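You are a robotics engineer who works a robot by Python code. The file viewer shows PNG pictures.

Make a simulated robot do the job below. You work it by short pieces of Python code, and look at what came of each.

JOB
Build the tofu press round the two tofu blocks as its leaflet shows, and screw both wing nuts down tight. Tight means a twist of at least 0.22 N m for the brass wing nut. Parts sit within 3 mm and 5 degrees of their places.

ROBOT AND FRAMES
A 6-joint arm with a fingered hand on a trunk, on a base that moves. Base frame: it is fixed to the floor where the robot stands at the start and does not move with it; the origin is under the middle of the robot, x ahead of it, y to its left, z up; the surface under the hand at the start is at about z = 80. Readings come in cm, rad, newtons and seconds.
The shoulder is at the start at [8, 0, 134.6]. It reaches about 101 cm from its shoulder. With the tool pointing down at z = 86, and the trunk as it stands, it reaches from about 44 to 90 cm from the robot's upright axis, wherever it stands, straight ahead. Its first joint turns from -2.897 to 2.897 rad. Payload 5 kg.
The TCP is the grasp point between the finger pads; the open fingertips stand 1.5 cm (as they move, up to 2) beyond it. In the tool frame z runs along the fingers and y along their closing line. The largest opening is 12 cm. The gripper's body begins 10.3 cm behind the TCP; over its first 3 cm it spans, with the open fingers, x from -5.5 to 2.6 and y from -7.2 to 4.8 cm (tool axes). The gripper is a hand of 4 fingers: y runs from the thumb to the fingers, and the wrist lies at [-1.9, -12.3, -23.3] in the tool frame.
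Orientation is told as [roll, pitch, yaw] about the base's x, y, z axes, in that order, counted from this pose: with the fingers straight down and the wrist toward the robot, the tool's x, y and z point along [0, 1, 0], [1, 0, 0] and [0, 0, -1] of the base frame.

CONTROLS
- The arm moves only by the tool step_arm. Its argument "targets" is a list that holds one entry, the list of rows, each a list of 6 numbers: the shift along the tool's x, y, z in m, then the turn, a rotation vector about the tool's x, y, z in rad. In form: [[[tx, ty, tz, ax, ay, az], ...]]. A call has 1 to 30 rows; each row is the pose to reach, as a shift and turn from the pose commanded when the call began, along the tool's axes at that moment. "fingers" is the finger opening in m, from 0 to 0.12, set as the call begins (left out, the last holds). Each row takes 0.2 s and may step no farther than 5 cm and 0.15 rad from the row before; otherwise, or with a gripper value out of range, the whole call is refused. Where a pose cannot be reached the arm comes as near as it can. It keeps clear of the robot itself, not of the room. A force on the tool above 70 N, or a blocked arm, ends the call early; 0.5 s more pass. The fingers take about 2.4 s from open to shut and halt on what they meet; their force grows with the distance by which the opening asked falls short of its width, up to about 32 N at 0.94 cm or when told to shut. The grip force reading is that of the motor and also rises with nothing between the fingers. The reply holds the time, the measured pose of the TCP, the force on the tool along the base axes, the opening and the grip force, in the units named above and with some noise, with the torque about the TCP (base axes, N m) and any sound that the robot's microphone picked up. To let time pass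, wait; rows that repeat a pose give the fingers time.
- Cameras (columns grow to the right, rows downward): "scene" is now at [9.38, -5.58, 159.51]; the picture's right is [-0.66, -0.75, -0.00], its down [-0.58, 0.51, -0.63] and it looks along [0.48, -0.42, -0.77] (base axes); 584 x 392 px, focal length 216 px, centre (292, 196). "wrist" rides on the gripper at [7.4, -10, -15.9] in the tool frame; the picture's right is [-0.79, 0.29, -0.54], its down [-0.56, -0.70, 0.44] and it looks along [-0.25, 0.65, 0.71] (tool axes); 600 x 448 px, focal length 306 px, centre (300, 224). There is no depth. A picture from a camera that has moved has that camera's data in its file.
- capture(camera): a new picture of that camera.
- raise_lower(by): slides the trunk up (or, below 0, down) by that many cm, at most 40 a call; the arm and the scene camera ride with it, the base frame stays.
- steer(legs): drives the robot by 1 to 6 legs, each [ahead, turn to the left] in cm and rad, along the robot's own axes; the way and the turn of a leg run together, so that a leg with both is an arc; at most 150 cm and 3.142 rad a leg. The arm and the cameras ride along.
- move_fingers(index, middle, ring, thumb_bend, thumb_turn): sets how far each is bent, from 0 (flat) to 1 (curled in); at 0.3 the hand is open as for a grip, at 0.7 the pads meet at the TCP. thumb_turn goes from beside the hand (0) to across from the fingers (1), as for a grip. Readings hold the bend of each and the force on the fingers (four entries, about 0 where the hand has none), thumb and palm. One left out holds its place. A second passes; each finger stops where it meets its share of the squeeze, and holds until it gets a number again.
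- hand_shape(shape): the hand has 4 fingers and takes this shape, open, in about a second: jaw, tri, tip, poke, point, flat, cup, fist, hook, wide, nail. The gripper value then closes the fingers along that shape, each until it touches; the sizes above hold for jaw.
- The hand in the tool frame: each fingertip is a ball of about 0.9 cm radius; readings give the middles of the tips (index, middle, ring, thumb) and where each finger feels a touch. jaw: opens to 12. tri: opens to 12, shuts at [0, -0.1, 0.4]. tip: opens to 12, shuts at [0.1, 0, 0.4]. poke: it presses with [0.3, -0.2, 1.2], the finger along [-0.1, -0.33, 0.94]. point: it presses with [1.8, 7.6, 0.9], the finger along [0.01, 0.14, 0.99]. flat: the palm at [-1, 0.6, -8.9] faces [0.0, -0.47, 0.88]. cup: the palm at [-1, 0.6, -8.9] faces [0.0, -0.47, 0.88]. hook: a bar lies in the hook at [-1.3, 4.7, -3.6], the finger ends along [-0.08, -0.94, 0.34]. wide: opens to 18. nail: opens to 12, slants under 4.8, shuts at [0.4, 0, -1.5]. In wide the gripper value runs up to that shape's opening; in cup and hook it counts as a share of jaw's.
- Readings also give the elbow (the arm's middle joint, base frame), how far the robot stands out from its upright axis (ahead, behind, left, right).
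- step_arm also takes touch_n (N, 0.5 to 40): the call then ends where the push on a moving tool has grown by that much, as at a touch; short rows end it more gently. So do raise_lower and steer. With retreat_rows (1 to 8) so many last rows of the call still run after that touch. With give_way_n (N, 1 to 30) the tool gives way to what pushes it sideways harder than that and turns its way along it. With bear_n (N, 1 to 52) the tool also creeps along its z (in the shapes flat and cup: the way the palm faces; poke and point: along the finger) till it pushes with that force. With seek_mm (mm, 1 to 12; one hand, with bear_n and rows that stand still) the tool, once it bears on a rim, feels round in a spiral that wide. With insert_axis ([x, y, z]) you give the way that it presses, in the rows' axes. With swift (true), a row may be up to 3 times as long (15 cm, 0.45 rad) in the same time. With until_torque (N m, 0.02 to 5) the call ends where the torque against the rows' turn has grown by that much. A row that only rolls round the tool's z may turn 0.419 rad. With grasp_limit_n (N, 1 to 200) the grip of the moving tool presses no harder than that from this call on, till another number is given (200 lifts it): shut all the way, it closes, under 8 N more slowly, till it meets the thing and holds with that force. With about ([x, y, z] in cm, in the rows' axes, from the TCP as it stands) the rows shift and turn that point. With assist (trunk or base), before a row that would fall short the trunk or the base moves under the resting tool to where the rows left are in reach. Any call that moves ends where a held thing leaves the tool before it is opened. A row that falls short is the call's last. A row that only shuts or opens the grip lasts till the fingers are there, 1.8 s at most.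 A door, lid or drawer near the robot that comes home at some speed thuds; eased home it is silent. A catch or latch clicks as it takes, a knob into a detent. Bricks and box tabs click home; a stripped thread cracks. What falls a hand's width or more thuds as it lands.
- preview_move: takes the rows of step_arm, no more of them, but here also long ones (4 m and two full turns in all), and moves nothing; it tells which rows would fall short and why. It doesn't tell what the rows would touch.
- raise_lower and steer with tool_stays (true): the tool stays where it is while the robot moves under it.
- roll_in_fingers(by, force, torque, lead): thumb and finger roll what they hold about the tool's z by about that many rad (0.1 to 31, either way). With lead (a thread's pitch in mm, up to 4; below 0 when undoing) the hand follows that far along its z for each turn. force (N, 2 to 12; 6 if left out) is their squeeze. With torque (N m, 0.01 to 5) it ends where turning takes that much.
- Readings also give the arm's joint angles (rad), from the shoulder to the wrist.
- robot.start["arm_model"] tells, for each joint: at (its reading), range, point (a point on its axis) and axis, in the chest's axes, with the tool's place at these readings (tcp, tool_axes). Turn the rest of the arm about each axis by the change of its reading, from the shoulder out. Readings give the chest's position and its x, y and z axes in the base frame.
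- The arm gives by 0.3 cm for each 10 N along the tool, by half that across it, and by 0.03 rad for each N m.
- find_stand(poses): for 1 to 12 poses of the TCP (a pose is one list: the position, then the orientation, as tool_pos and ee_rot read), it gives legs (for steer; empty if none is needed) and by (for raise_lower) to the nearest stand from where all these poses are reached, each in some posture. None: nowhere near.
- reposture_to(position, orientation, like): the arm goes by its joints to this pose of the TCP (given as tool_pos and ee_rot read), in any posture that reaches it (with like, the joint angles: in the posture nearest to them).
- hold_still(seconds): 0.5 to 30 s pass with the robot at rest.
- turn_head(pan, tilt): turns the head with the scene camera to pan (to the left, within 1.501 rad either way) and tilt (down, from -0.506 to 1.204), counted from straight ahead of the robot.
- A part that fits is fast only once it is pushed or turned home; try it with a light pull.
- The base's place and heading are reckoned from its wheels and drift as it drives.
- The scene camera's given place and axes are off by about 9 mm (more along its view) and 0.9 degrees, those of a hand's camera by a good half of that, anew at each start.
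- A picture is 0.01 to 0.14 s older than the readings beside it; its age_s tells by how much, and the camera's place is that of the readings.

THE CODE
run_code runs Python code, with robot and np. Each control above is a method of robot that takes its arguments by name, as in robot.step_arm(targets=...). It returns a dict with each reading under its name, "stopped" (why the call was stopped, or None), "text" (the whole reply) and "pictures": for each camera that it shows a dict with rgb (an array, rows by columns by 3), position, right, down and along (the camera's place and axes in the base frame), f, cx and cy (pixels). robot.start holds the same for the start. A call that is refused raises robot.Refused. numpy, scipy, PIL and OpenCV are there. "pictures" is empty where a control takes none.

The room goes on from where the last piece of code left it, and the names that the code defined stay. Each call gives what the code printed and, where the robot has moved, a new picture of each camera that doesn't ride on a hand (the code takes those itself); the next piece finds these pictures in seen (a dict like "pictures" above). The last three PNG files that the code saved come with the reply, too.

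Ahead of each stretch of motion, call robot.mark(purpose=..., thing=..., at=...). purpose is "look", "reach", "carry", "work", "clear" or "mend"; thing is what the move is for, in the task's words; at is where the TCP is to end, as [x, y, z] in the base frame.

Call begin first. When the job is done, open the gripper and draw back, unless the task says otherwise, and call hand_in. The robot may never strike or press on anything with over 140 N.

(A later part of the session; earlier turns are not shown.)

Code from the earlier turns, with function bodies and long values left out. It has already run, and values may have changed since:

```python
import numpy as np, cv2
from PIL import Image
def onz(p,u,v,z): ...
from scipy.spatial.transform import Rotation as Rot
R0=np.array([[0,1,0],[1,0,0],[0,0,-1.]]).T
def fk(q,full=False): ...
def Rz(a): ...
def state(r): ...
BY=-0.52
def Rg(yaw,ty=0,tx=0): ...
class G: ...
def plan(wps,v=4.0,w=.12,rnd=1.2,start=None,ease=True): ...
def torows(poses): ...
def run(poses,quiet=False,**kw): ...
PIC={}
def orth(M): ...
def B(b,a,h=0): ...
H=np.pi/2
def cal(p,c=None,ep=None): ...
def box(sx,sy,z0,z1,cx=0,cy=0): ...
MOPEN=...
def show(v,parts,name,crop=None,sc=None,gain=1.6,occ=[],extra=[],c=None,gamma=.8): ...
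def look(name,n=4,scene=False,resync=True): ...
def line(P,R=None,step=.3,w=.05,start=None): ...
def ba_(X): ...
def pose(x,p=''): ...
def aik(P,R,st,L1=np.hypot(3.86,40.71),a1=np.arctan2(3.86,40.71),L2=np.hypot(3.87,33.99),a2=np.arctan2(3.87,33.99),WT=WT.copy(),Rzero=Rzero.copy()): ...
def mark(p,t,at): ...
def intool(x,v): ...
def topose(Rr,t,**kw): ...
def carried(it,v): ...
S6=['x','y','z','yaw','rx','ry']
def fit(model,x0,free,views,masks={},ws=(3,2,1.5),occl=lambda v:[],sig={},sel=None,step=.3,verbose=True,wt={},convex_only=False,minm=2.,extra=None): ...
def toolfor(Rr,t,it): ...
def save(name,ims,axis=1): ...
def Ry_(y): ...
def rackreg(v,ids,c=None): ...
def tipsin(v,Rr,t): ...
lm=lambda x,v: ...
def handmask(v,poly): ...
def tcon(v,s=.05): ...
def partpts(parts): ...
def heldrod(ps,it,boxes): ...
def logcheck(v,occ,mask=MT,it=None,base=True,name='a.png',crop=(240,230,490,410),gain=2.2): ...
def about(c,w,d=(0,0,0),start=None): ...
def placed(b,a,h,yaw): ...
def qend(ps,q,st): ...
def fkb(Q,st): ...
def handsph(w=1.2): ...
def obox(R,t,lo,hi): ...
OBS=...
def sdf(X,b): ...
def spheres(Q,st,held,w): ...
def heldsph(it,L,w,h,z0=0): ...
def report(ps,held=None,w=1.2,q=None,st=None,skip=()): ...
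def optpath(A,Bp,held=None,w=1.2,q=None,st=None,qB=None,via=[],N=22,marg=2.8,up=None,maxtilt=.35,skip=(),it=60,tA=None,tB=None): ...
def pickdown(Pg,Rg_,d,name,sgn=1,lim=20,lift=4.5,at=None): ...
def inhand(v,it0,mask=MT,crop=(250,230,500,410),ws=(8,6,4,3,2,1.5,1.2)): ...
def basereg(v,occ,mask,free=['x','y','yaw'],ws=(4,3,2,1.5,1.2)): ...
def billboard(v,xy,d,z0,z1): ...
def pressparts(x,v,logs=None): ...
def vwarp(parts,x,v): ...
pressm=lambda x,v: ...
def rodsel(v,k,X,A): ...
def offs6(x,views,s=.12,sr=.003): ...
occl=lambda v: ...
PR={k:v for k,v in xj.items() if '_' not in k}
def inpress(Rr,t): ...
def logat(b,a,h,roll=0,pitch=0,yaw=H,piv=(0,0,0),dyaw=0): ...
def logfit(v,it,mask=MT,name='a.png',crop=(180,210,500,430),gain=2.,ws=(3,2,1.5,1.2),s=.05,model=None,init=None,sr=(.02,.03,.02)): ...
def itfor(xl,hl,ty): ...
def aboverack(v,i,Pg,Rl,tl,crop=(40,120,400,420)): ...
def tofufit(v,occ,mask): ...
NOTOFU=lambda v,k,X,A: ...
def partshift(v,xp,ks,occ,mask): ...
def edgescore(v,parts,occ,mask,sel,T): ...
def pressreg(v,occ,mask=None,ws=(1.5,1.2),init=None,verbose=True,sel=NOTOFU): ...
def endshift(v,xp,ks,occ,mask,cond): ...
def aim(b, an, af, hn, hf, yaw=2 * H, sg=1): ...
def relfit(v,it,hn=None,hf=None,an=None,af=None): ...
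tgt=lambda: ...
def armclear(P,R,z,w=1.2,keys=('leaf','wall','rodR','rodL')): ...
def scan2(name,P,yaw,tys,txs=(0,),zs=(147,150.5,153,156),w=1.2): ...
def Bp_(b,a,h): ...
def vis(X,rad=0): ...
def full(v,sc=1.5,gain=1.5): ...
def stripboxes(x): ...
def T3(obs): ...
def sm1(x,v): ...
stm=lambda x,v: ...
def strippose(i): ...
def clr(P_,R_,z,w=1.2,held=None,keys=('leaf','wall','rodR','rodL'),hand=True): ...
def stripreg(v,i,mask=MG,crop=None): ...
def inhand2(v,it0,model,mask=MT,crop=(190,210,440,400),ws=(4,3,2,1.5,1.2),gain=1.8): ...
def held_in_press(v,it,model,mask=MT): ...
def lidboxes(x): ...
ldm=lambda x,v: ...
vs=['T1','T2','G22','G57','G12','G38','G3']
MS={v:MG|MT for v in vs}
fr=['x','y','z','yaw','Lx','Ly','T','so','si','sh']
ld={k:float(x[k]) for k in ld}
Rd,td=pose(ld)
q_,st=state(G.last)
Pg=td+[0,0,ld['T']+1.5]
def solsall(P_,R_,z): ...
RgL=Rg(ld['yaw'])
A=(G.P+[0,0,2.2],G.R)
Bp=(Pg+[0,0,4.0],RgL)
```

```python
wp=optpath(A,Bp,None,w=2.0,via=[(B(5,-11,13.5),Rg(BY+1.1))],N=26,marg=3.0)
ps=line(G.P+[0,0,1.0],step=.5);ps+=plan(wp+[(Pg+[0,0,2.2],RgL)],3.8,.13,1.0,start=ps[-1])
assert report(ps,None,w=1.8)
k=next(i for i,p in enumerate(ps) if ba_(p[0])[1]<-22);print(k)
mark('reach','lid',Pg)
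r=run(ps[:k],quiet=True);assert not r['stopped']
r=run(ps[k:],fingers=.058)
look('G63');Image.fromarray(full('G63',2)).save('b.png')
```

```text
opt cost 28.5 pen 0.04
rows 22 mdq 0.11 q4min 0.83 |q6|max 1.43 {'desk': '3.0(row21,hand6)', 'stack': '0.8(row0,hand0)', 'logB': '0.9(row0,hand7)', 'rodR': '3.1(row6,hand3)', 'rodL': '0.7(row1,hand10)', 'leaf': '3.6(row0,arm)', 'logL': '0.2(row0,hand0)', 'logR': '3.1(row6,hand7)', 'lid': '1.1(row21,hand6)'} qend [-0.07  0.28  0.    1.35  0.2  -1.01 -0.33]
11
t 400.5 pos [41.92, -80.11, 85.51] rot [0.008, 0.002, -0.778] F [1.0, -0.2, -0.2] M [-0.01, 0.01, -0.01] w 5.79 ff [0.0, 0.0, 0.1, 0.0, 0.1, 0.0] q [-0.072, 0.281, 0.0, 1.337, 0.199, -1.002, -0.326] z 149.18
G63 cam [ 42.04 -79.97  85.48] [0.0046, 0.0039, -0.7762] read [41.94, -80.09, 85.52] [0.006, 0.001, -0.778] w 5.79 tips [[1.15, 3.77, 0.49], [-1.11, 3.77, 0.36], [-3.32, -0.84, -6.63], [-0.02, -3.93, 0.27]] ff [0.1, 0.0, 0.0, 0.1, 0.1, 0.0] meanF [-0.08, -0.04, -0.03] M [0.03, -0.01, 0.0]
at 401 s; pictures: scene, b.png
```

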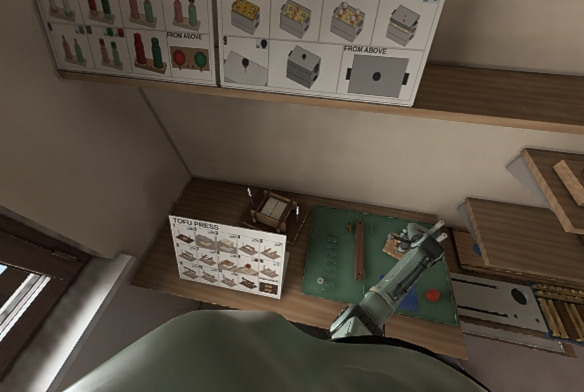

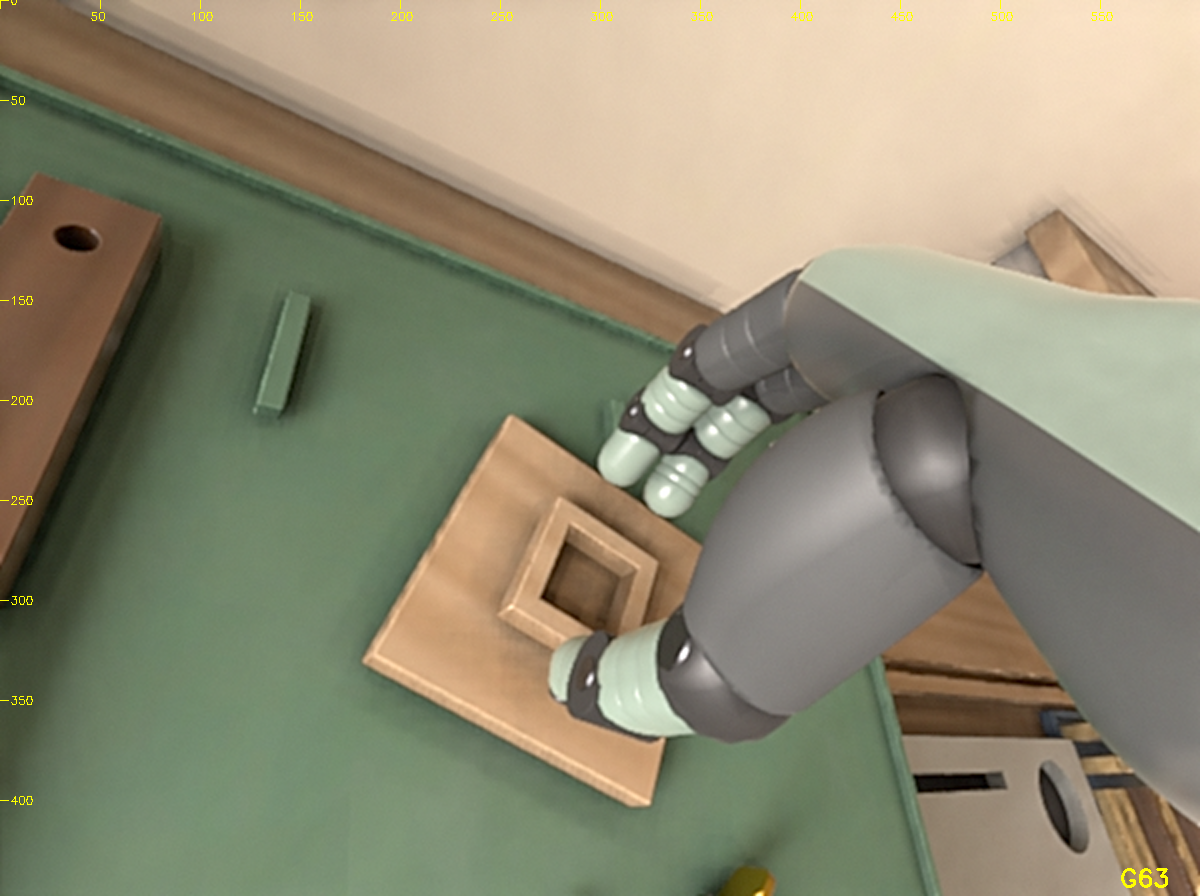

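```python
ML=handmask(0,[(272,338),(274,322),(290,312),(318,308),(338,298),(345,270),(365,232),(330,263),(318,255),(317,243),(300,246),(295,228),(308,200),(335,160),(400,118),(600,140),(600,420),(490,292),(440,330),(398,362),(372,376),(345,372),(325,375),(296,366),(273,350)])
vs2=vs+['G63'];MS['G63']=ML
x,ks,s2=offs6(ld,vs2,.12,.002);s2.update(z=.05)
x=fit(ldm,x,fr+ks,vs2,MS,ws=(3,2,1.5,1.2),sig=s2,verbose=False,step=.12);print({k:round(float(x[k]),3) for k in ld})
show('G63',ldm(x,'G63'),'a.png',sc=5,gain=1.1)
ld.update({k:float(x[k]) for k in ld})
Rd,td=ldm(x,'G63')[0][:2];print(td,tipsin('G63',Rd,td),(G.P-td)@Rd,Rot.from_matrix(G.R.T@Rd@R0).as_rotvec()*10)
```

```text
{'x': 41.803, 'y': -80.13, 'z': 80.857, 'yaw': -0.777, 'Lx': 10.681, 'Ly': 10.651, 'T': 1.029, 'so': 4.795, 'si': 3.13, 'sh': 1.209}
[ 41.88 -80.16  80.74] [[ 3.75  1.4   4.25]
 [ 3.75 -0.86  4.37]
 [-3.95  0.23  4.49]] [-0.02  0.25  4.75] [-0.04 -0.05  0.01]
at 401 s; pictures: a.png
```

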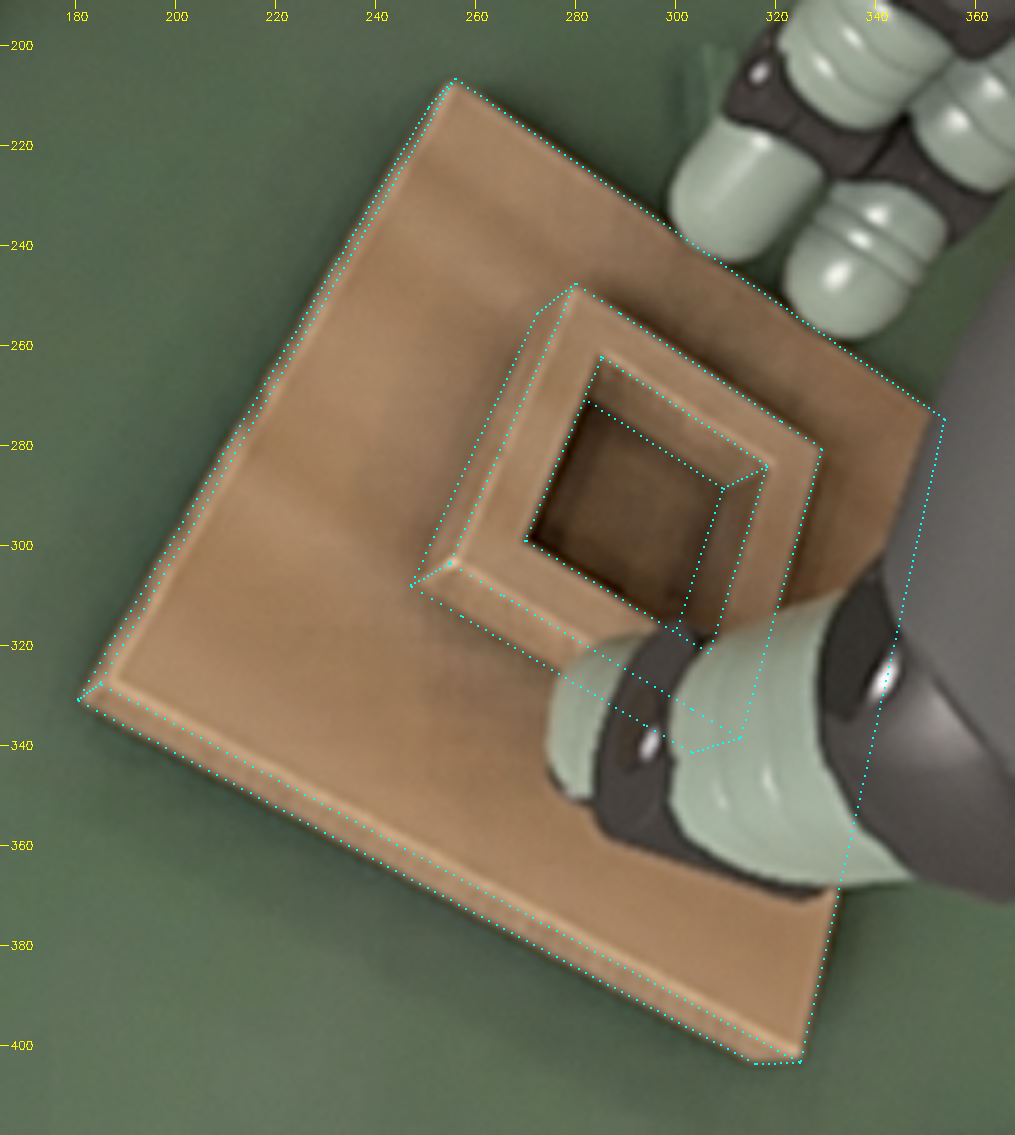

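```python
x['T']=1.2;x['sh']=1.2
x=fit(ldm,x,[k for k in fr if k not in('T','sh')]+ks,vs2,MS,ws=(1.5,1.2),sig=s2,verbose=False,step=.12);print({k:round(float(x[k]),3) for k in ld})
ld.update({k:float(x[k]) for k in ld});ld['Lx']=ld['Ly']=(ld['Lx']+ld['Ly'])/2
Rd,td=ldm(x,'G63')[0][:2]
RgL=Rg(ld['yaw'],0,.012);Pg=td+[0,0,1.2+1.5]+Rd@[0.04,0,0]
P0=Pg+[0,0,.5];ps=line(P0,RgL,step=.35)+line(Pg-[0,0,.45],RgL,step=.09,start=(P0,RgL))
r=run(ps,touch_n=3.0);print(r.get('touch'),r['fingertips'],G.P-Pg)
```

```text
{'x': 41.805, 'y': -80.073, 'z': 80.847, 'yaw': -0.778, 'Lx': 10.501, 'Ly': 10.548, 'T': 1.2, 'so': 4.694, 'si': 3.144, 'sh': 1.2}
t 404.7 pos [41.62, -80.21, 83.56] rot [0.001, 0.009, -0.779] F [0.0, -0.1, 1.4] M [0.01, -0.05, 0.0] w 5.8 ff [0.9, 0.1, 0.0, 0.0, 0.1, 0.0] q [-0.068, 0.29, 0.0, 1.267, 0.202, -0.946, -0.344] z 149.06
  >> touch: [[1.67, 3.95, 1.5], -, -, -]
  >> stopped in row 16: the force on the tool changed by as much as was asked; the commanded pose now lies on the row's line, as far along as the tool got
[[1.67, 3.95, 1.5], None, None, None] [[1.15, 3.77, 0.49], [-1.11, 3.77, 0.36], [-3.32, -0.84, -6.63], [-0.02, -3.93, 0.27]] [-0.26 -0.13  0.1 ]
at 405 s; pictures: scene
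```

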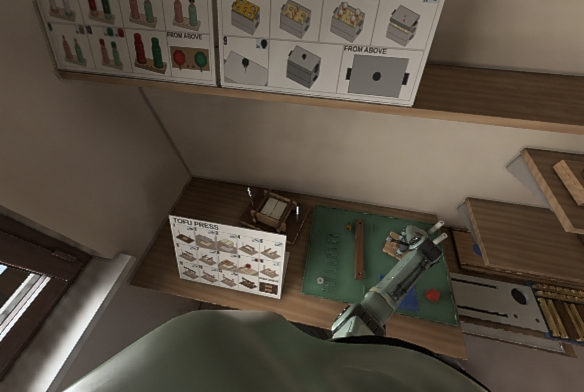

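```python
r=run([(G.P,G.R)]*3,bear_n=4);print(r['fingertips'])
r=run([(G.P,G.R)]*3,fingers=0.0,grasp_limit_n=10,bear_n=4);print(r['fingertips'])
```

```text
t 405.4 pos [41.65, -80.26, 83.58] rot [0.0, 0.004, -0.779] F [-1.0, 0.6, 4.0] M [-0.03, -0.14, 0.04] w 5.76 ff [3.5, 0.0, 0.0, 0.1, 0.0, 0.0] q [-0.068, 0.29, 0.0, 1.265, 0.206, -0.942, -0.346] z 149.07
  >> mean force: [-0.83, 0.09, 2.9]
  >> touch: [[1.71, 3.9, 1.45], -, -, -]
[[1.22, 3.69, 0.53], [-1.11, 3.77, 0.36], [-3.32, -0.84, -6.63], [-0.02, -3.93, 0.27]]
t 406.9 pos [41.67, -80.22, 83.57] rot [0.001, 0.002, -0.779] F [-0.9, 1.3, 5.3] M [-0.1, -0.22, 0.03] w 4.23 ff [11.6, 3.8, 0.1, 0.0, 10.3, 0.0] q [-0.068, 0.288, 0.0, 1.267, 0.208, -0.941, -0.347] z 149.07
  >> mean force: [0.32, -0.11, 3.58]
  >> touch: [[1.44, 2.72, 1.05], [-1.17, 2.31, 0.5], -, [0.07, -2.48, 0.28]]
[[1.09, 2.95, 0.48], [-1.2, 3.01, 0.42], [-3.25, -0.9, -7.09], [0.0, -3.23, 0.27]]
at 407 s; pictures: scene
```

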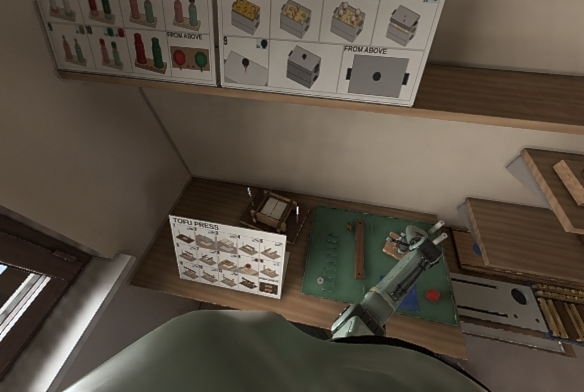

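```python
mark('carry','lid',B(0,0,7.6))
P0=G.P.copy();r=run(line(P0+[0,0,1.2],step=.4))
look('G64')
ML2=handmask(0,[(274,328),(278,312),(292,302),(322,298),(338,290),(345,262),(358,236),(345,262),(330,270),(316,262),(314,250),(298,250),(293,234),(306,205),(335,160),(400,118),(600,140),(600,420),(490,292),(440,325),(398,352),(372,366),(345,362),(325,365),(298,356),(275,340)])
lidm=lambda x,v:[(*pose(x),lidboxes(ld))]
def lidin(v,it0,name='a.png',occl=lambda v:[],ws=(4,3,2,1.5,1.2)):
    x0=carried(it0,v);x=fit(lidm,x0,S6,[v],{v:ML2},ws=ws,sig=dict(x=.4,y=.4,z=.15,yaw=.1,rx=.05,ry=.05),step=.12,occl=occl)
    it=intool(x,v);P,R=PIC[v]['tool'];r=PIC[v]['r']
    print('tips in lid',np.round(tipsin(v,*pose(x)),2).tolist(),'rot',Rot.from_matrix(it0[0].T@it[0]).as_rotvec().round(3),it[1]);show(v,lidm(x,0),name,sc=4,gain=1.1);return it
it0=(Rg(0).T,np.array([.2,-.1,2.68]))
ID=lidin('G64',it0)
```

```text
t 408.1 pos [41.63, -80.21, 84.54] rot [-0.002, 0.007, -0.779] F [0.0, 0.1, -1.0] M [0.0, -0.01, -0.01] w 4.19 ff [5.6, 4.4, 0.1, 0.1, 10.0, 0.1] q [-0.068, 0.286, 0.0, 1.302, 0.197, -0.979, -0.337] z 149.06
  >> touch: [[1.11, 2.27, 0.59], [-1.07, 2.3, 0.37], -, [-0.05, -2.46, 0.38]]
G64 cam [ 41.73 -80.13  84.53] [0.0013, 0.0117, -0.7791] read [41.66, -80.2, 84.55] [-0.002, 0.007, -0.779] w 4.19 tips [[1.09, 2.95, 0.48], [-1.07, 2.99, 0.38], [-3.26, -0.64, -7.76], [0.0, -3.23, 0.27]] ff [5.5, 4.5, 0.0, 0.0, 10.0, 0.0] meanF [-0.47, -0.14, -0.84] M [0.01, 0.01, 0.01]
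x=41.673(0.017) y=-79.935(0.029) z=81.845(0.053) yaw=-0.781(0.003) rx=-0.022(0.009) ry=0.030(0.008) {'G64': (608, 0.4)}
tips in lid [[3.06, 0.95, 2.29], [3.1, -1.21, 2.34], [-3.12, -0.16, 2.36]] rot [-0.02  0.02 -0.  ] [ 0.09 -0.15  2.69]
at 409 s; pictures: scene, a.png
```

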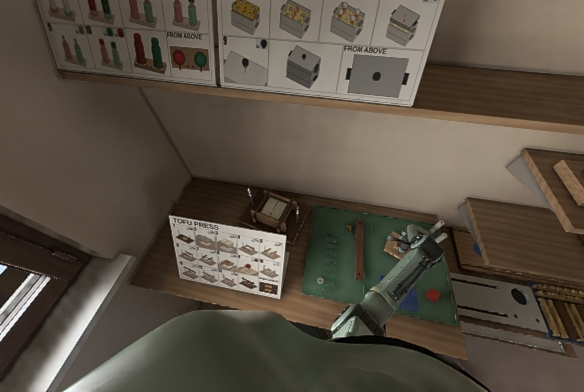

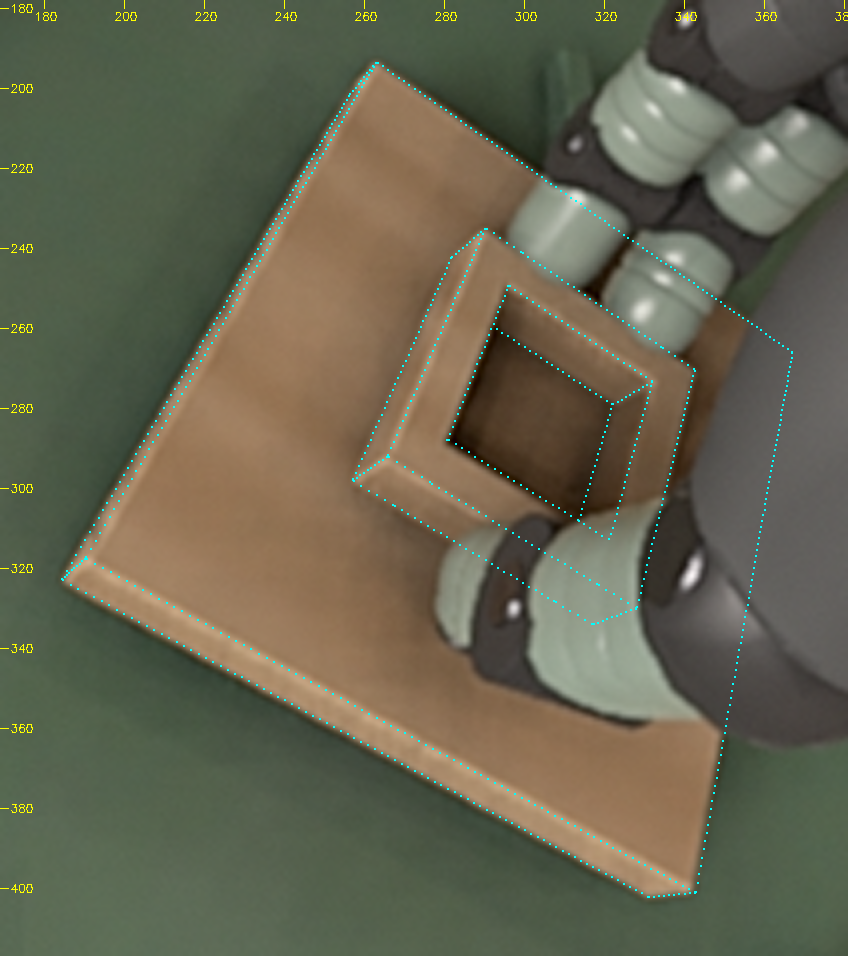

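```python
robot.hold_still(seconds=1.5);look('G65')
ID2=lidin('G65',ID,ws=(1.5,1.2))
def shiftpx(v1,v2,crop):
    a=cv2.cvtColor(PIC[v1]['rgbf'],cv2.COLOR_RGB2GRAY)[crop[1]:crop[3],crop[0]:crop[2]];b=cv2.cvtColor(PIC[v2]['rgbf'],cv2.COLOR_RGB2GRAY)[crop[1]:crop[3],crop[0]:crop[2]]
    W=np.eye(2,3,dtype=np.float32);cc,W=cv2.findTransformECC(a,b,W,cv2.MOTION_TRANSLATION,(3,100,1e-6),None,3);return np.round(W[:,2],2).tolist()
for n,c in dict(cornerA=(175,305,205,335),cornerB=(248,185,278,212),cornerC=(320,385,355,412),socket=(262,240,296,300),thumb=(285,315,345,350),finger=(305,195,345,232)).items(): print(n,shiftpx('G64','G65',c))
```

```text
G65 cam [ 41.72 -80.12  84.53] [0.0013, 0.0115, -0.7791] read [41.66, -80.2, 84.55] [-0.002, 0.007, -0.779] w 4.19 tips [[1.09, 2.95, 0.48], [-1.07, 2.99, 0.38], [-3.26, -0.64, -7.76], [0.0, -3.23, 0.27]] ff [5.4, 4.5, 0.1, 0.0, 10.0, 0.0] meanF [0.12, -0.18, -1.49] M [0.0, 0.01, 0.0]
x=41.671(0.014) y=-79.937(0.028) z=81.814(0.043) yaw=-0.783(0.003) rx=-0.018(0.008) ry=0.029(0.007) {'G65': (602, 0.35)}
tips in lid [[3.04, 0.97, 2.31], [3.09, -1.19, 2.37], [-3.13, -0.15, 2.39]] rot [ 0. -0. -0.] [ 0.09 -0.14  2.72]
cornerA [0.0, -0.019999999552965164]
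cornerB [-0.029999999329447746, 0.029999999329447746]
cornerC [0.009999999776482582, -0.0]
socket [0.0, -0.0]
thumb [-0.0, -0.009999999776482582]
finger [-0.009999999776482582, -0.0]
at 411 s; pictures: scene, a.png
```

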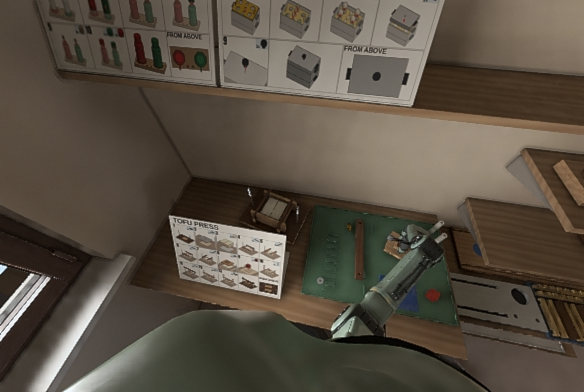

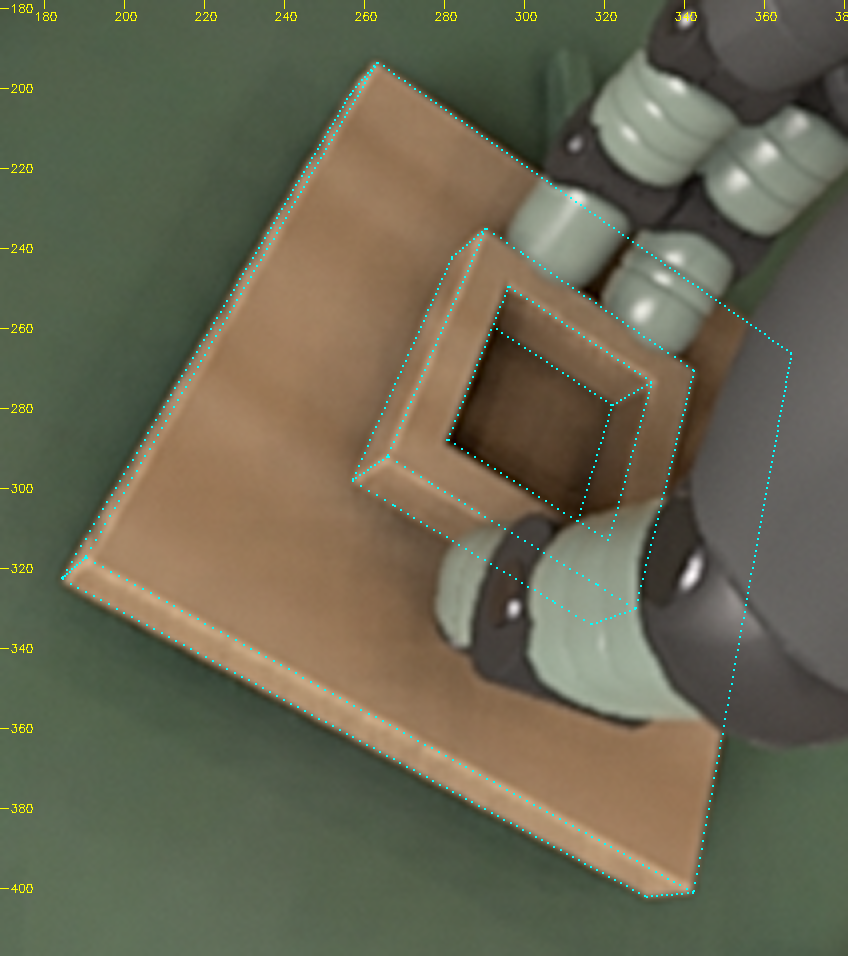

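```python
del OBS['lid'];G.reg=pose(PR)
ID=(orth(ID2[0]+it0[0]),ID2[1])
held=heldsph(ID,10.6,10.6,1.2);print(len(held))
Pt,Rt=toolfor(*logat(0,0,6.8,yaw=H),ID);P2,R2=toolfor(*logat(0,0,8.0,yaw=H),ID)
for via in ([toolfor(*logat(9,-12,8.3,yaw=H-.2),ID)],[toolfor(*logat(-9,-12,8.3,yaw=H-.2),ID)]):
    try:
        wp=optpath((G.P+[0,0,.8],G.R),(P2,R2),held,w=4.5,up=ID[0][:,2],via=via,N=30,marg=2.0,maxtilt=.04)
    except AssertionError as e: print(e);continue
    ps=plan(wp,2.2,.075,1.5);ps+=line(Pt,Rt,step=.5,start=ps[-1])
    print(report(ps,held,w=4.5));print(np.round([ba_(p[0]) for p in ps[::2]],1).tolist(),np.round([np.arctan2(p[1][1,1],p[1][0,1]) for p in ps[::2]],2))
```

```text
144
opt cost 25.7 pen 0.26
rows 35 mdq 0.05 q4min 1.14 |q6|max 1.46 {'desk': '0.5(row0,held)', 'stack': '1.8(row34,held)', 'logB': '0.8(row34,held)', 'rodR': '1.6(row24,held)', 'wall': '2.0(row23,held)', 'leaf': '3.1(row34,arm)', 'logF': '0.8(row34,held)', 'logL': '0.8(row34,held)', 'logR': '0.8(row34,held)', 'bar': '2.4(row6,held)'} qend [-0.95  0.47  0.    1.24  0.6  -1.44 -1.14]
True
[[8.1, -57.0, 2.0], [8.3, -54.7, 3.0], [8.6, -50.5, 3.8], [8.9, -46.3, 4.7], [9.2, -42.0, 5.5], [9.4, -37.7, 6.4], [9.6, -33.5, 7.2], [9.7, -29.2, 8.1], [9.8, -24.9, 8.9], [9.8, -20.7, 9.6], [9.7, -16.3, 10.3], [9.4, -12.0, 10.8], [8.6, -7.7, 11.0], [6.4, -4.1, 11.0], [2.9, -1.5, 10.8], [0.5, -0.1, 10.7], [0.2, 0.1, 10.3], [0.2, 0.1, 9.5]] [-0.77 -0.7  -0.56 -0.42 -0.28 -0.14  0.01  0.15  0.29  0.43  0.56  0.69  0.8   0.88  0.93  0.96  0.96  0.96]
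opt cost 27.4 pen 0.03
rows 36 mdq 0.11 q4min 1.24 |q6|max 1.54 {'desk': '0.5(row0,held)', 'stack': '1.8(row35,held)', 'logB': '0.8(row35,held)', 'rack': '3.9(row10,held)', 'rodR': '1.7(row27,held)', 'leaf': '1.9(row25,hand20)', 'logF': '0.8(row35,held)', 'logL': '0.8(row35,held)', 'logR': '0.8(row35,held)', 'bar': '2.1(row6,held)'} qend [-0.95  0.47  0.    1.24  0.6  -1.44 -1.14]
True
[[8.0, -57.0, 2.0], [7.0, -54.8, 3.0], [5.2, -50.9, 3.8], [3.4, -47.0, 4.6], [1.6, -43.0, 5.4], [-0.3, -39.1, 6.2], [-2.1, -35.1, 7.0], [-3.8, -31.1, 7.9], [-5.5, -27.1, 8.7], [-7.0, -23.0, 9.5], [-8.3, -18.9, 10.4], [-9.1, -14.6, 11.1], [-8.8, -10.3, 11.7], [-7.2, -6.2, 11.9], [-4.4, -2.9, 11.5], [-1.1, -0.6, 10.9], [0.2, 0.1, 10.7], [0.2, 0.1, 9.9]] [-0.78 -0.71 -0.6  -0.49 -0.38 -0.27 -0.15 -0.03  0.08  0.2   0.33  0.45  0.58  0.7   0.82  0.93  0.96  0.96]
at 411 s; pictures: none, as the robot has not moved
```

```python
wp=optpath((G.P+[0,0,.8],G.R),(P2,R2),held,w=4.5,up=ID[0][:,2],via=[toolfor(*logat(9,-12,8.3,yaw=H-.2),ID)],N=30,marg=2.0,maxtilt=.04)
ps=plan(wp+[(Pt,Rt)],2.6,.09,1.8);assert report(ps,held,w=4.5);print(len(ps))
r=run(ps)
look('G66');Image.fromarray(full('G66',2)).save('b.png')
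```

```text
opt cost 25.7 pen 0.26
rows 29 mdq 0.05 q4min 1.15 |q6|max 1.44 {'desk': '0.5(row0,held)', 'stack': '1.8(row28,held)', 'logB': '0.8(row28,held)', 'rodR': '1.4(row21,held)', 'wall': '2.1(row20,held)', 'leaf': '3.1(row28,arm)', 'logF': '0.8(row28,held)', 'logL': '0.8(row28,held)', 'logR': '0.8(row28,held)', 'bar': '2.4(row5,held)'} qend [-0.95  0.47  0.    1.24  0.6  -1.44 -1.14]
29
t 416.7 pos [67.94, -28.74, 91.75] rot [0.009, -0.006, 0.959] F [1.2, -0.7, -1.5] M [-0.01, -0.01, 0.0] w 4.07 ff [5.4, 4.8, 0.0, 0.0, 9.8, 0.0] q [-0.944, 0.471, 0.0, 1.223, 0.597, -1.421, -1.145] z 149.29
  >> touch: [[1.29, 2.37, 0.56], [-1.13, 2.26, 0.5], -, [0.04, -2.54, 0.42]]
G66 cam [ 68.   -28.67  91.84] [0.0087, -0.0054, 0.9589] read [67.96, -28.76, 91.78] [0.008, -0.009, 0.958] w 4.07 tips [[1.15, 2.9, 0.51], [-1.09, 2.87, 0.51], [-3.29, -0.55, -7.72], [-0.01, -3.2, 0.39]] ff [5.4, 4.8, 0.0, 0.1, 9.8, 0.1] meanF [-0.34, -0.1, -1.09] M [-0.01, 0.0, -0.03]
at 417 s; pictures: scene, b.png
```

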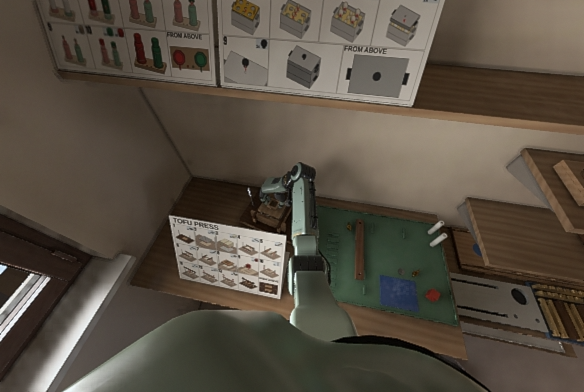

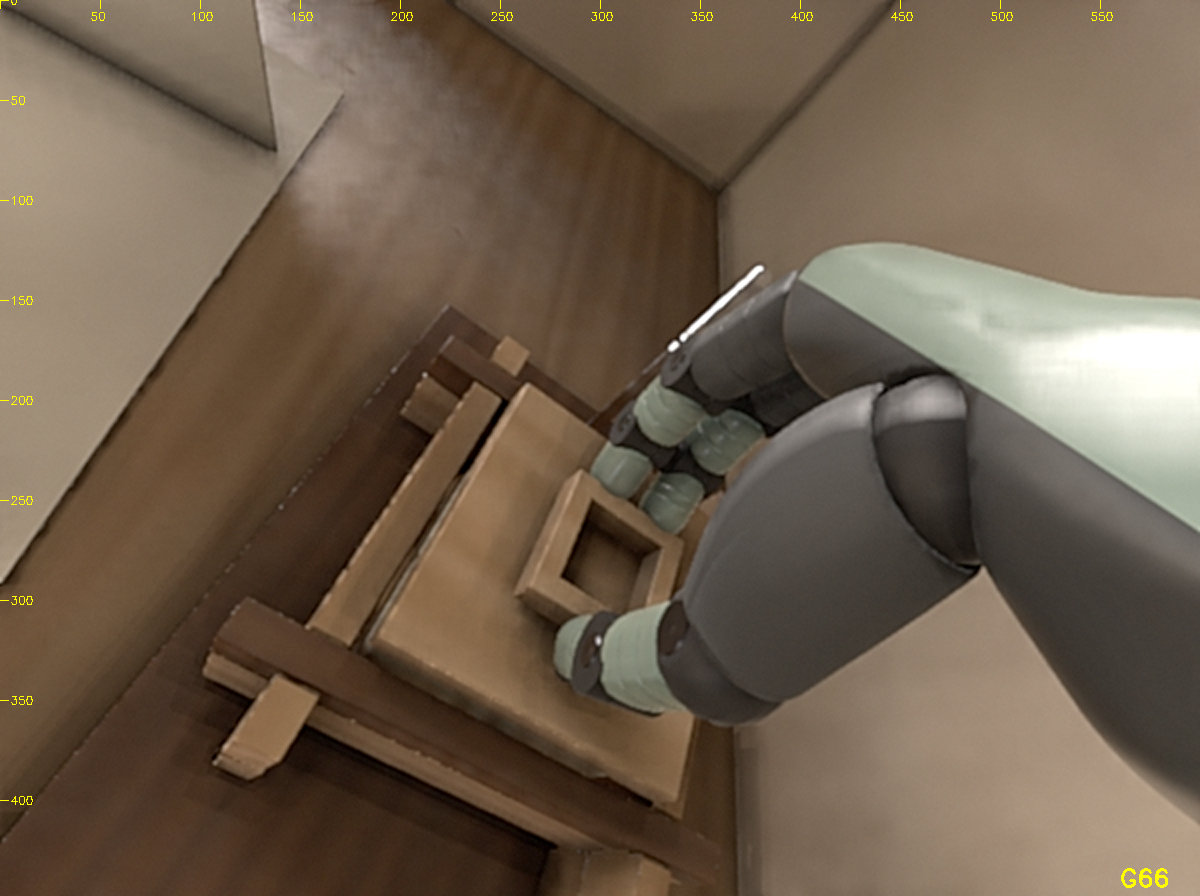

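```python
def lidfit(v,it,ws=(4,3,2,1.5,1.2)):
    x0=carried(it,v);xp=pressreg(v,lidm(x0,0),ML2);parts=pressm(xp,v)
    x=fit(lidm,x0,S6,[v],{v:ML2},ws=ws,sig=dict(x=.3,y=.3,z=.08,yaw=.05,rx=.02,ry=.02),step=.12,occl=lambda v:parts)
    Rr,t=inpress(*pose(x));y=topose(Rz(-H)@Rr,t);print({k:round(float(y[k]),3) for k in S6});i2=intool(x,v)
    print('in-hand',Rot.from_matrix(it[0].T@i2[0]).as_rotvec().round(3),i2[1]);show(v,lidm(x,0)+parts,'a.png',crop=(90,140,400,448),gain=1.8);return x,i2
x,ID3=lidfit('G66',ID)
for n,c in dict(cornerB=(255,187,272,210),socket=(262,240,296,300),thumb=(285,315,345,350)).items(): print(n,shiftpx('G65','G66',c))
```

```text
G66_x=-0.099(0.017) G66_y=0.137(0.015) G66_z=-0.013(0.040) G66_i=-0.002(0.002) G66_j=0.001(0.002) G66_k=-0.000(0.001) {'G66': (1137, 0.44)}
x=67.750(0.029) y=-28.647(0.018) z=89.137(0.038) yaw=0.961(0.003) rx=0.015(0.007) ry=-0.023(0.007) {'G66': (611, 0.28)}
{'x': 0.095, 'y': -0.02, 'z': 6.413, 'yaw': -0.0, 'rx': 0.016, 'ry': -0.025}
in-hand [ 0.02 -0.03  0.  ] [ 0.19 -0.14  2.7 ]
cornerB [0.5400000214576721, -2.5]
socket [0.14000000059604645, -1.2799999713897705]
thumb [-0.5299999713897705, -2.140000104904175]
at 417 s; pictures: a.png
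```

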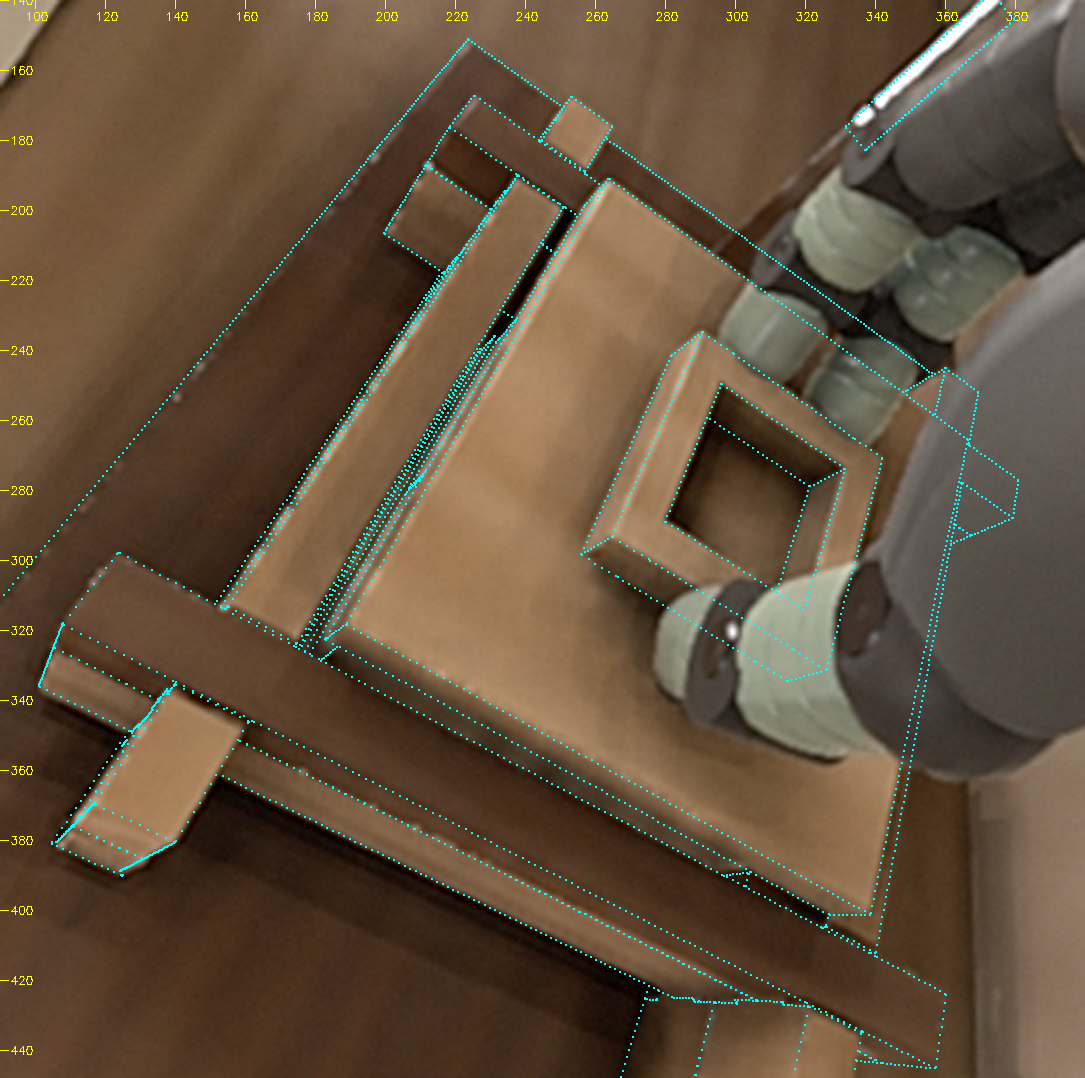

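```python
IDm=(orth(ID3[0]+ID[0]),ID3[1])
P1,R1=toolfor(*logat(0.01,0,6.25,yaw=H),IDm);P2,R2=toolfor(*logat(0.01,0,4.6,yaw=H),IDm)
ps=[(P1,R1)]+line(P2,R2,step=.14,start=(P1,R1))
r=run(ps,touch_n=2.0)
look('G67');x,ID4=lidfit('G67',ID3)
```

```text
t 420.2 pos [67.82, -28.51, 90.33] rot [-0.001, 0.009, 0.965] F [0.6, 0.0, 0.7] M [0.02, -0.01, 0.0] w 4.17 ff [5.9, 5.3, 0.0, 0.0, 10.2, 0.0] q [-0.955, 0.466, 0.0, 1.199, 0.579, -1.395, -1.159] z 149.3
  >> touch: [[1.26, 2.39, 0.6], [-1.09, 2.3, 0.49], -, [-0.14, -2.51, 0.27]]
  >> stopped in row 12: the force on the tool changed by as much as was asked; the commanded pose now lies on the row's line, as far along as the tool got
G67 cam [ 67.71 -28.53  90.42] [0.0009, 0.0125, 0.9654] read [67.82, -28.51, 90.33] [-0.001, 0.009, 0.965] w 4.17 tips [[1.15, 2.9, 0.51], [-1.06, 3.03, 0.57], [-3.29, -0.55, -7.72], [-0.08, -3.18, 0.38]] ff [6.1, 5.2, 0.0, 0.0, 10.1, 0.1] meanF [0.44, 0.09, 0.53] M [0.03, -0.04, -0.03]
G67_x=-0.136(0.015) G67_y=0.083(0.012) G67_z=-0.049(0.031) G67_i=-0.003(0.002) G67_j=0.000(0.002) G67_k=0.002(0.001) {'G67': (1085, 0.49)}
x=67.509(0.033) y=-28.585(0.017) z=87.714(0.037) yaw=0.979(0.003) rx=0.003(0.008) ry=-0.002(0.007) {'G67': (514, 0.16)}
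{'x': -0.143, 'y': -0.041, 'z': 5.027, 'yaw': 0.016, 'rx': 0.004, 'ry': -0.004}
in-hand [-0.01  0.    0.01] [ 0.13 -0.13  2.7 ]
at 421 s; pictures: scene, a.png
```

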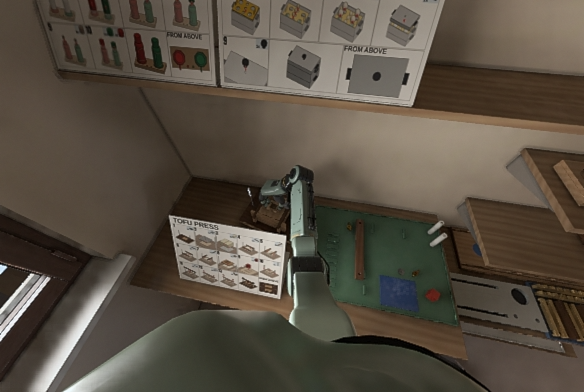

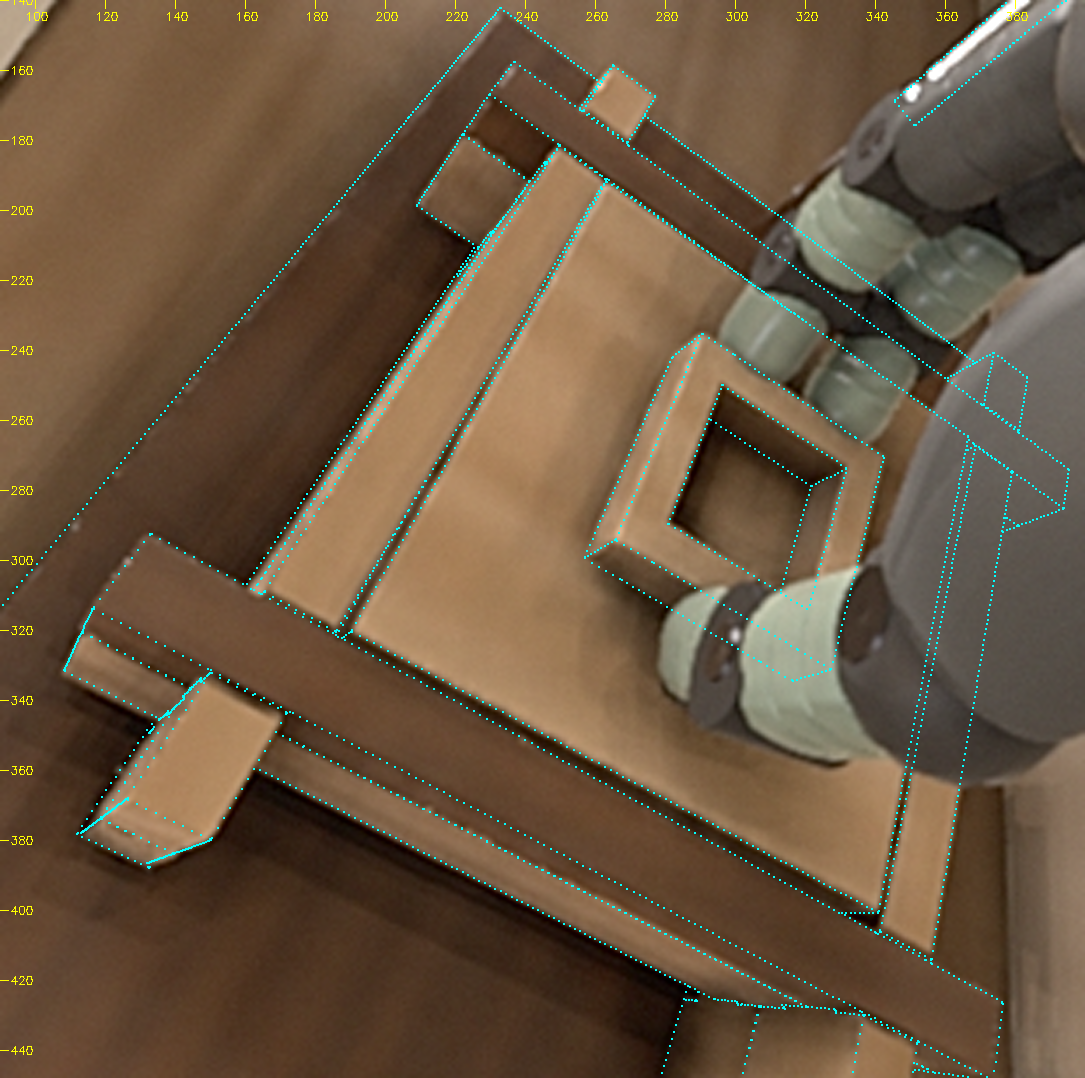

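```python
Xa=T3([('T1',297.5,315),('W1',262.5,321)]);Xb=T3([('T1',314.5,300),('W1',276,317.5)]);Xc=T3([('T1',271.5,314.5),('W1',252,324.5)])
e=Xb-Xa;bk=dict(x=0,y=0,z=80.86,yaw=float(np.arctan2(e[1],e[0])),sx=3.0,sy=3.0,h=float(Xa[2]-80.86))
cc=(Xa+Xb)/2;c=cal(PIC['W1']);Xe=onz(c,264,338,Xa[2]);cc=cc+(Xe-Xa)/2;bk.update(x=cc[0],y=cc[1]);print(bk)
bkm=lambda x,v:vwarp([(*pose(x),[box(x['sx'],x['sy'],0,x['h'])])],x,v)
save('a.png',[show(v,bkm(bk,v),None,sc=6) for v in ('T1','T10','T11','W1')])
```

```text
[ 21.42 -81.28  84.36] uvz [ 49.49 -67.94  84.36] [[-0.1, 0.1], [0.0, -0.0]]
[ 23.17 -83.42  84.52] uvz [ 51.9  -69.29  84.52] [[0.0, -0.1], [-0.0, 0.0]]
[ 21.19 -80.74  81.43] uvz [ 49.09 -67.52  81.43] [[-0.9, 1.0], [0.5, -0.5]]
{'x': np.float64(21.0287700031306), 'y': np.float64(-83.05878143432942), 'z': 80.86, 'yaw': -0.8852147782785006, 'sx': 3.0, 'sy': 3.0, 'h': 3.501166051460885}
at 421 s; pictures: a.png
```

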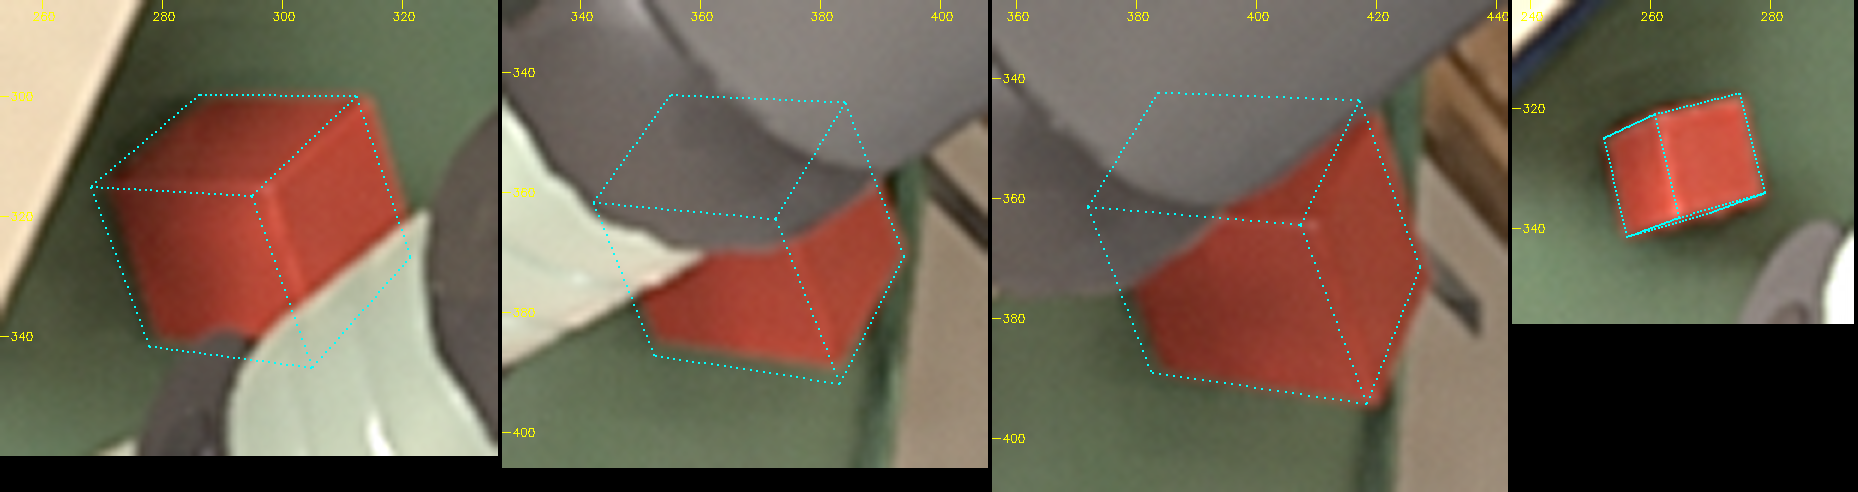

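```python
vs=['T1','T10','T11','W1'];bk['y']-=.25
x,ks,s2=offs6(bk,vs,.12,.002);s2.update(z=.05)
x=fit(bkm,x,['x','y','z','yaw','sx','sy','h']+ks,vs,{v:MOPEN for v in vs},ws=(3,2,1.5,1.2),sig=s2,verbose=False,step=.1);bk={k:float(x[k]) for k in bk};print({k:round(v,3) for k,v in bk.items()})
save('a.png',[show(v,bkm(x,v),None,sc=6) for v in vs])
Pg=np.array([bk['x'],bk['y'],bk['z']+2.9])
for k in (0,1,-1):
    for z in (156,152,149,146,143,140):
        o=solsall(Pg,Rg(bk['yaw']+k*H),z);print('yaw %.2f'%(bk['yaw']+k*H),z,o,[round(float(fk(np.array(q),True)[2][3][0]),1) for q in o])
```

```text
{'x': 21.083, 'y': -83.255, 'z': 80.868, 'yaw': -0.923, 'sx': 2.896, 'sy': 3.002, 'h': 3.524}
yaw -0.92 156 [[0.34, 0.2, 0.0, 1.19, 0.42, -0.86, -0.73]] [19.2]
yaw -0.92 152 [[0.34, 0.18, 0.0, 1.34, 0.38, -0.98, -0.67]] [18.5]
yaw -0.92 149 [[0.34, 0.17, 0.0, 1.44, 0.36, -1.07, -0.63]] [18.1]
yaw -0.92 146 [[0.34, 0.17, 0.0, 1.54, 0.35, -1.15, -0.59]] [18.1]
yaw -0.92 143 [[0.34, 0.17, 0.0, 1.62, 0.34, -1.23, -0.56]] [18.1]
yaw -0.92 140 [[0.34, 0.18, 0.0, 1.69, 0.33, -1.31, -0.53]] [18.5]
yaw 0.65 156 [] []
yaw 0.65 152 [] []
yaw 0.65 149 [[0.37, 0.87, 0.0, 0.24, 0.53, -1.51, -2.28]] [39.3]
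yaw 0.65 146 [[0.37, 0.73, 0.0, 0.63, 0.54, -1.72, -2.16]] [36.0]
yaw 0.65 143 [[0.37, 0.69, 0.0, 0.8, 0.55, -1.82, -2.09]] [34.9]
yaw 0.65 140 [[0.37, 0.67, 0.0, 0.92, 0.57, -1.91, -2.03]] [34.4]
yaw -2.49 156 [[-0.02, 0.35, 0.0, 0.98, -0.67, -1.27, 1.58]] [25.6]
yaw -2.49 152 [[-0.02, 0.31, 0.0, 1.16, -0.65, -1.38, 1.49]] [24.1]
yaw -2.49 149 [[-0.02, 0.29, 0.0, 1.27, -0.64, -1.46, 1.43]] [23.3]
yaw -2.49 146 [[-0.02, 0.29, 0.0, 1.37, -0.63, -1.53, 1.38]] [23.3]
yaw -2.49 143 [[-0.02, 0.29, 0.0, 1.45, -0.63, -1.6, 1.33]] [23.3]
yaw -2.49 140 [[-0.02, 0.3, 0.0, 1.53, -0.64, -1.67, 1.27]] [23.7]
at 421 s; pictures: a.png
```

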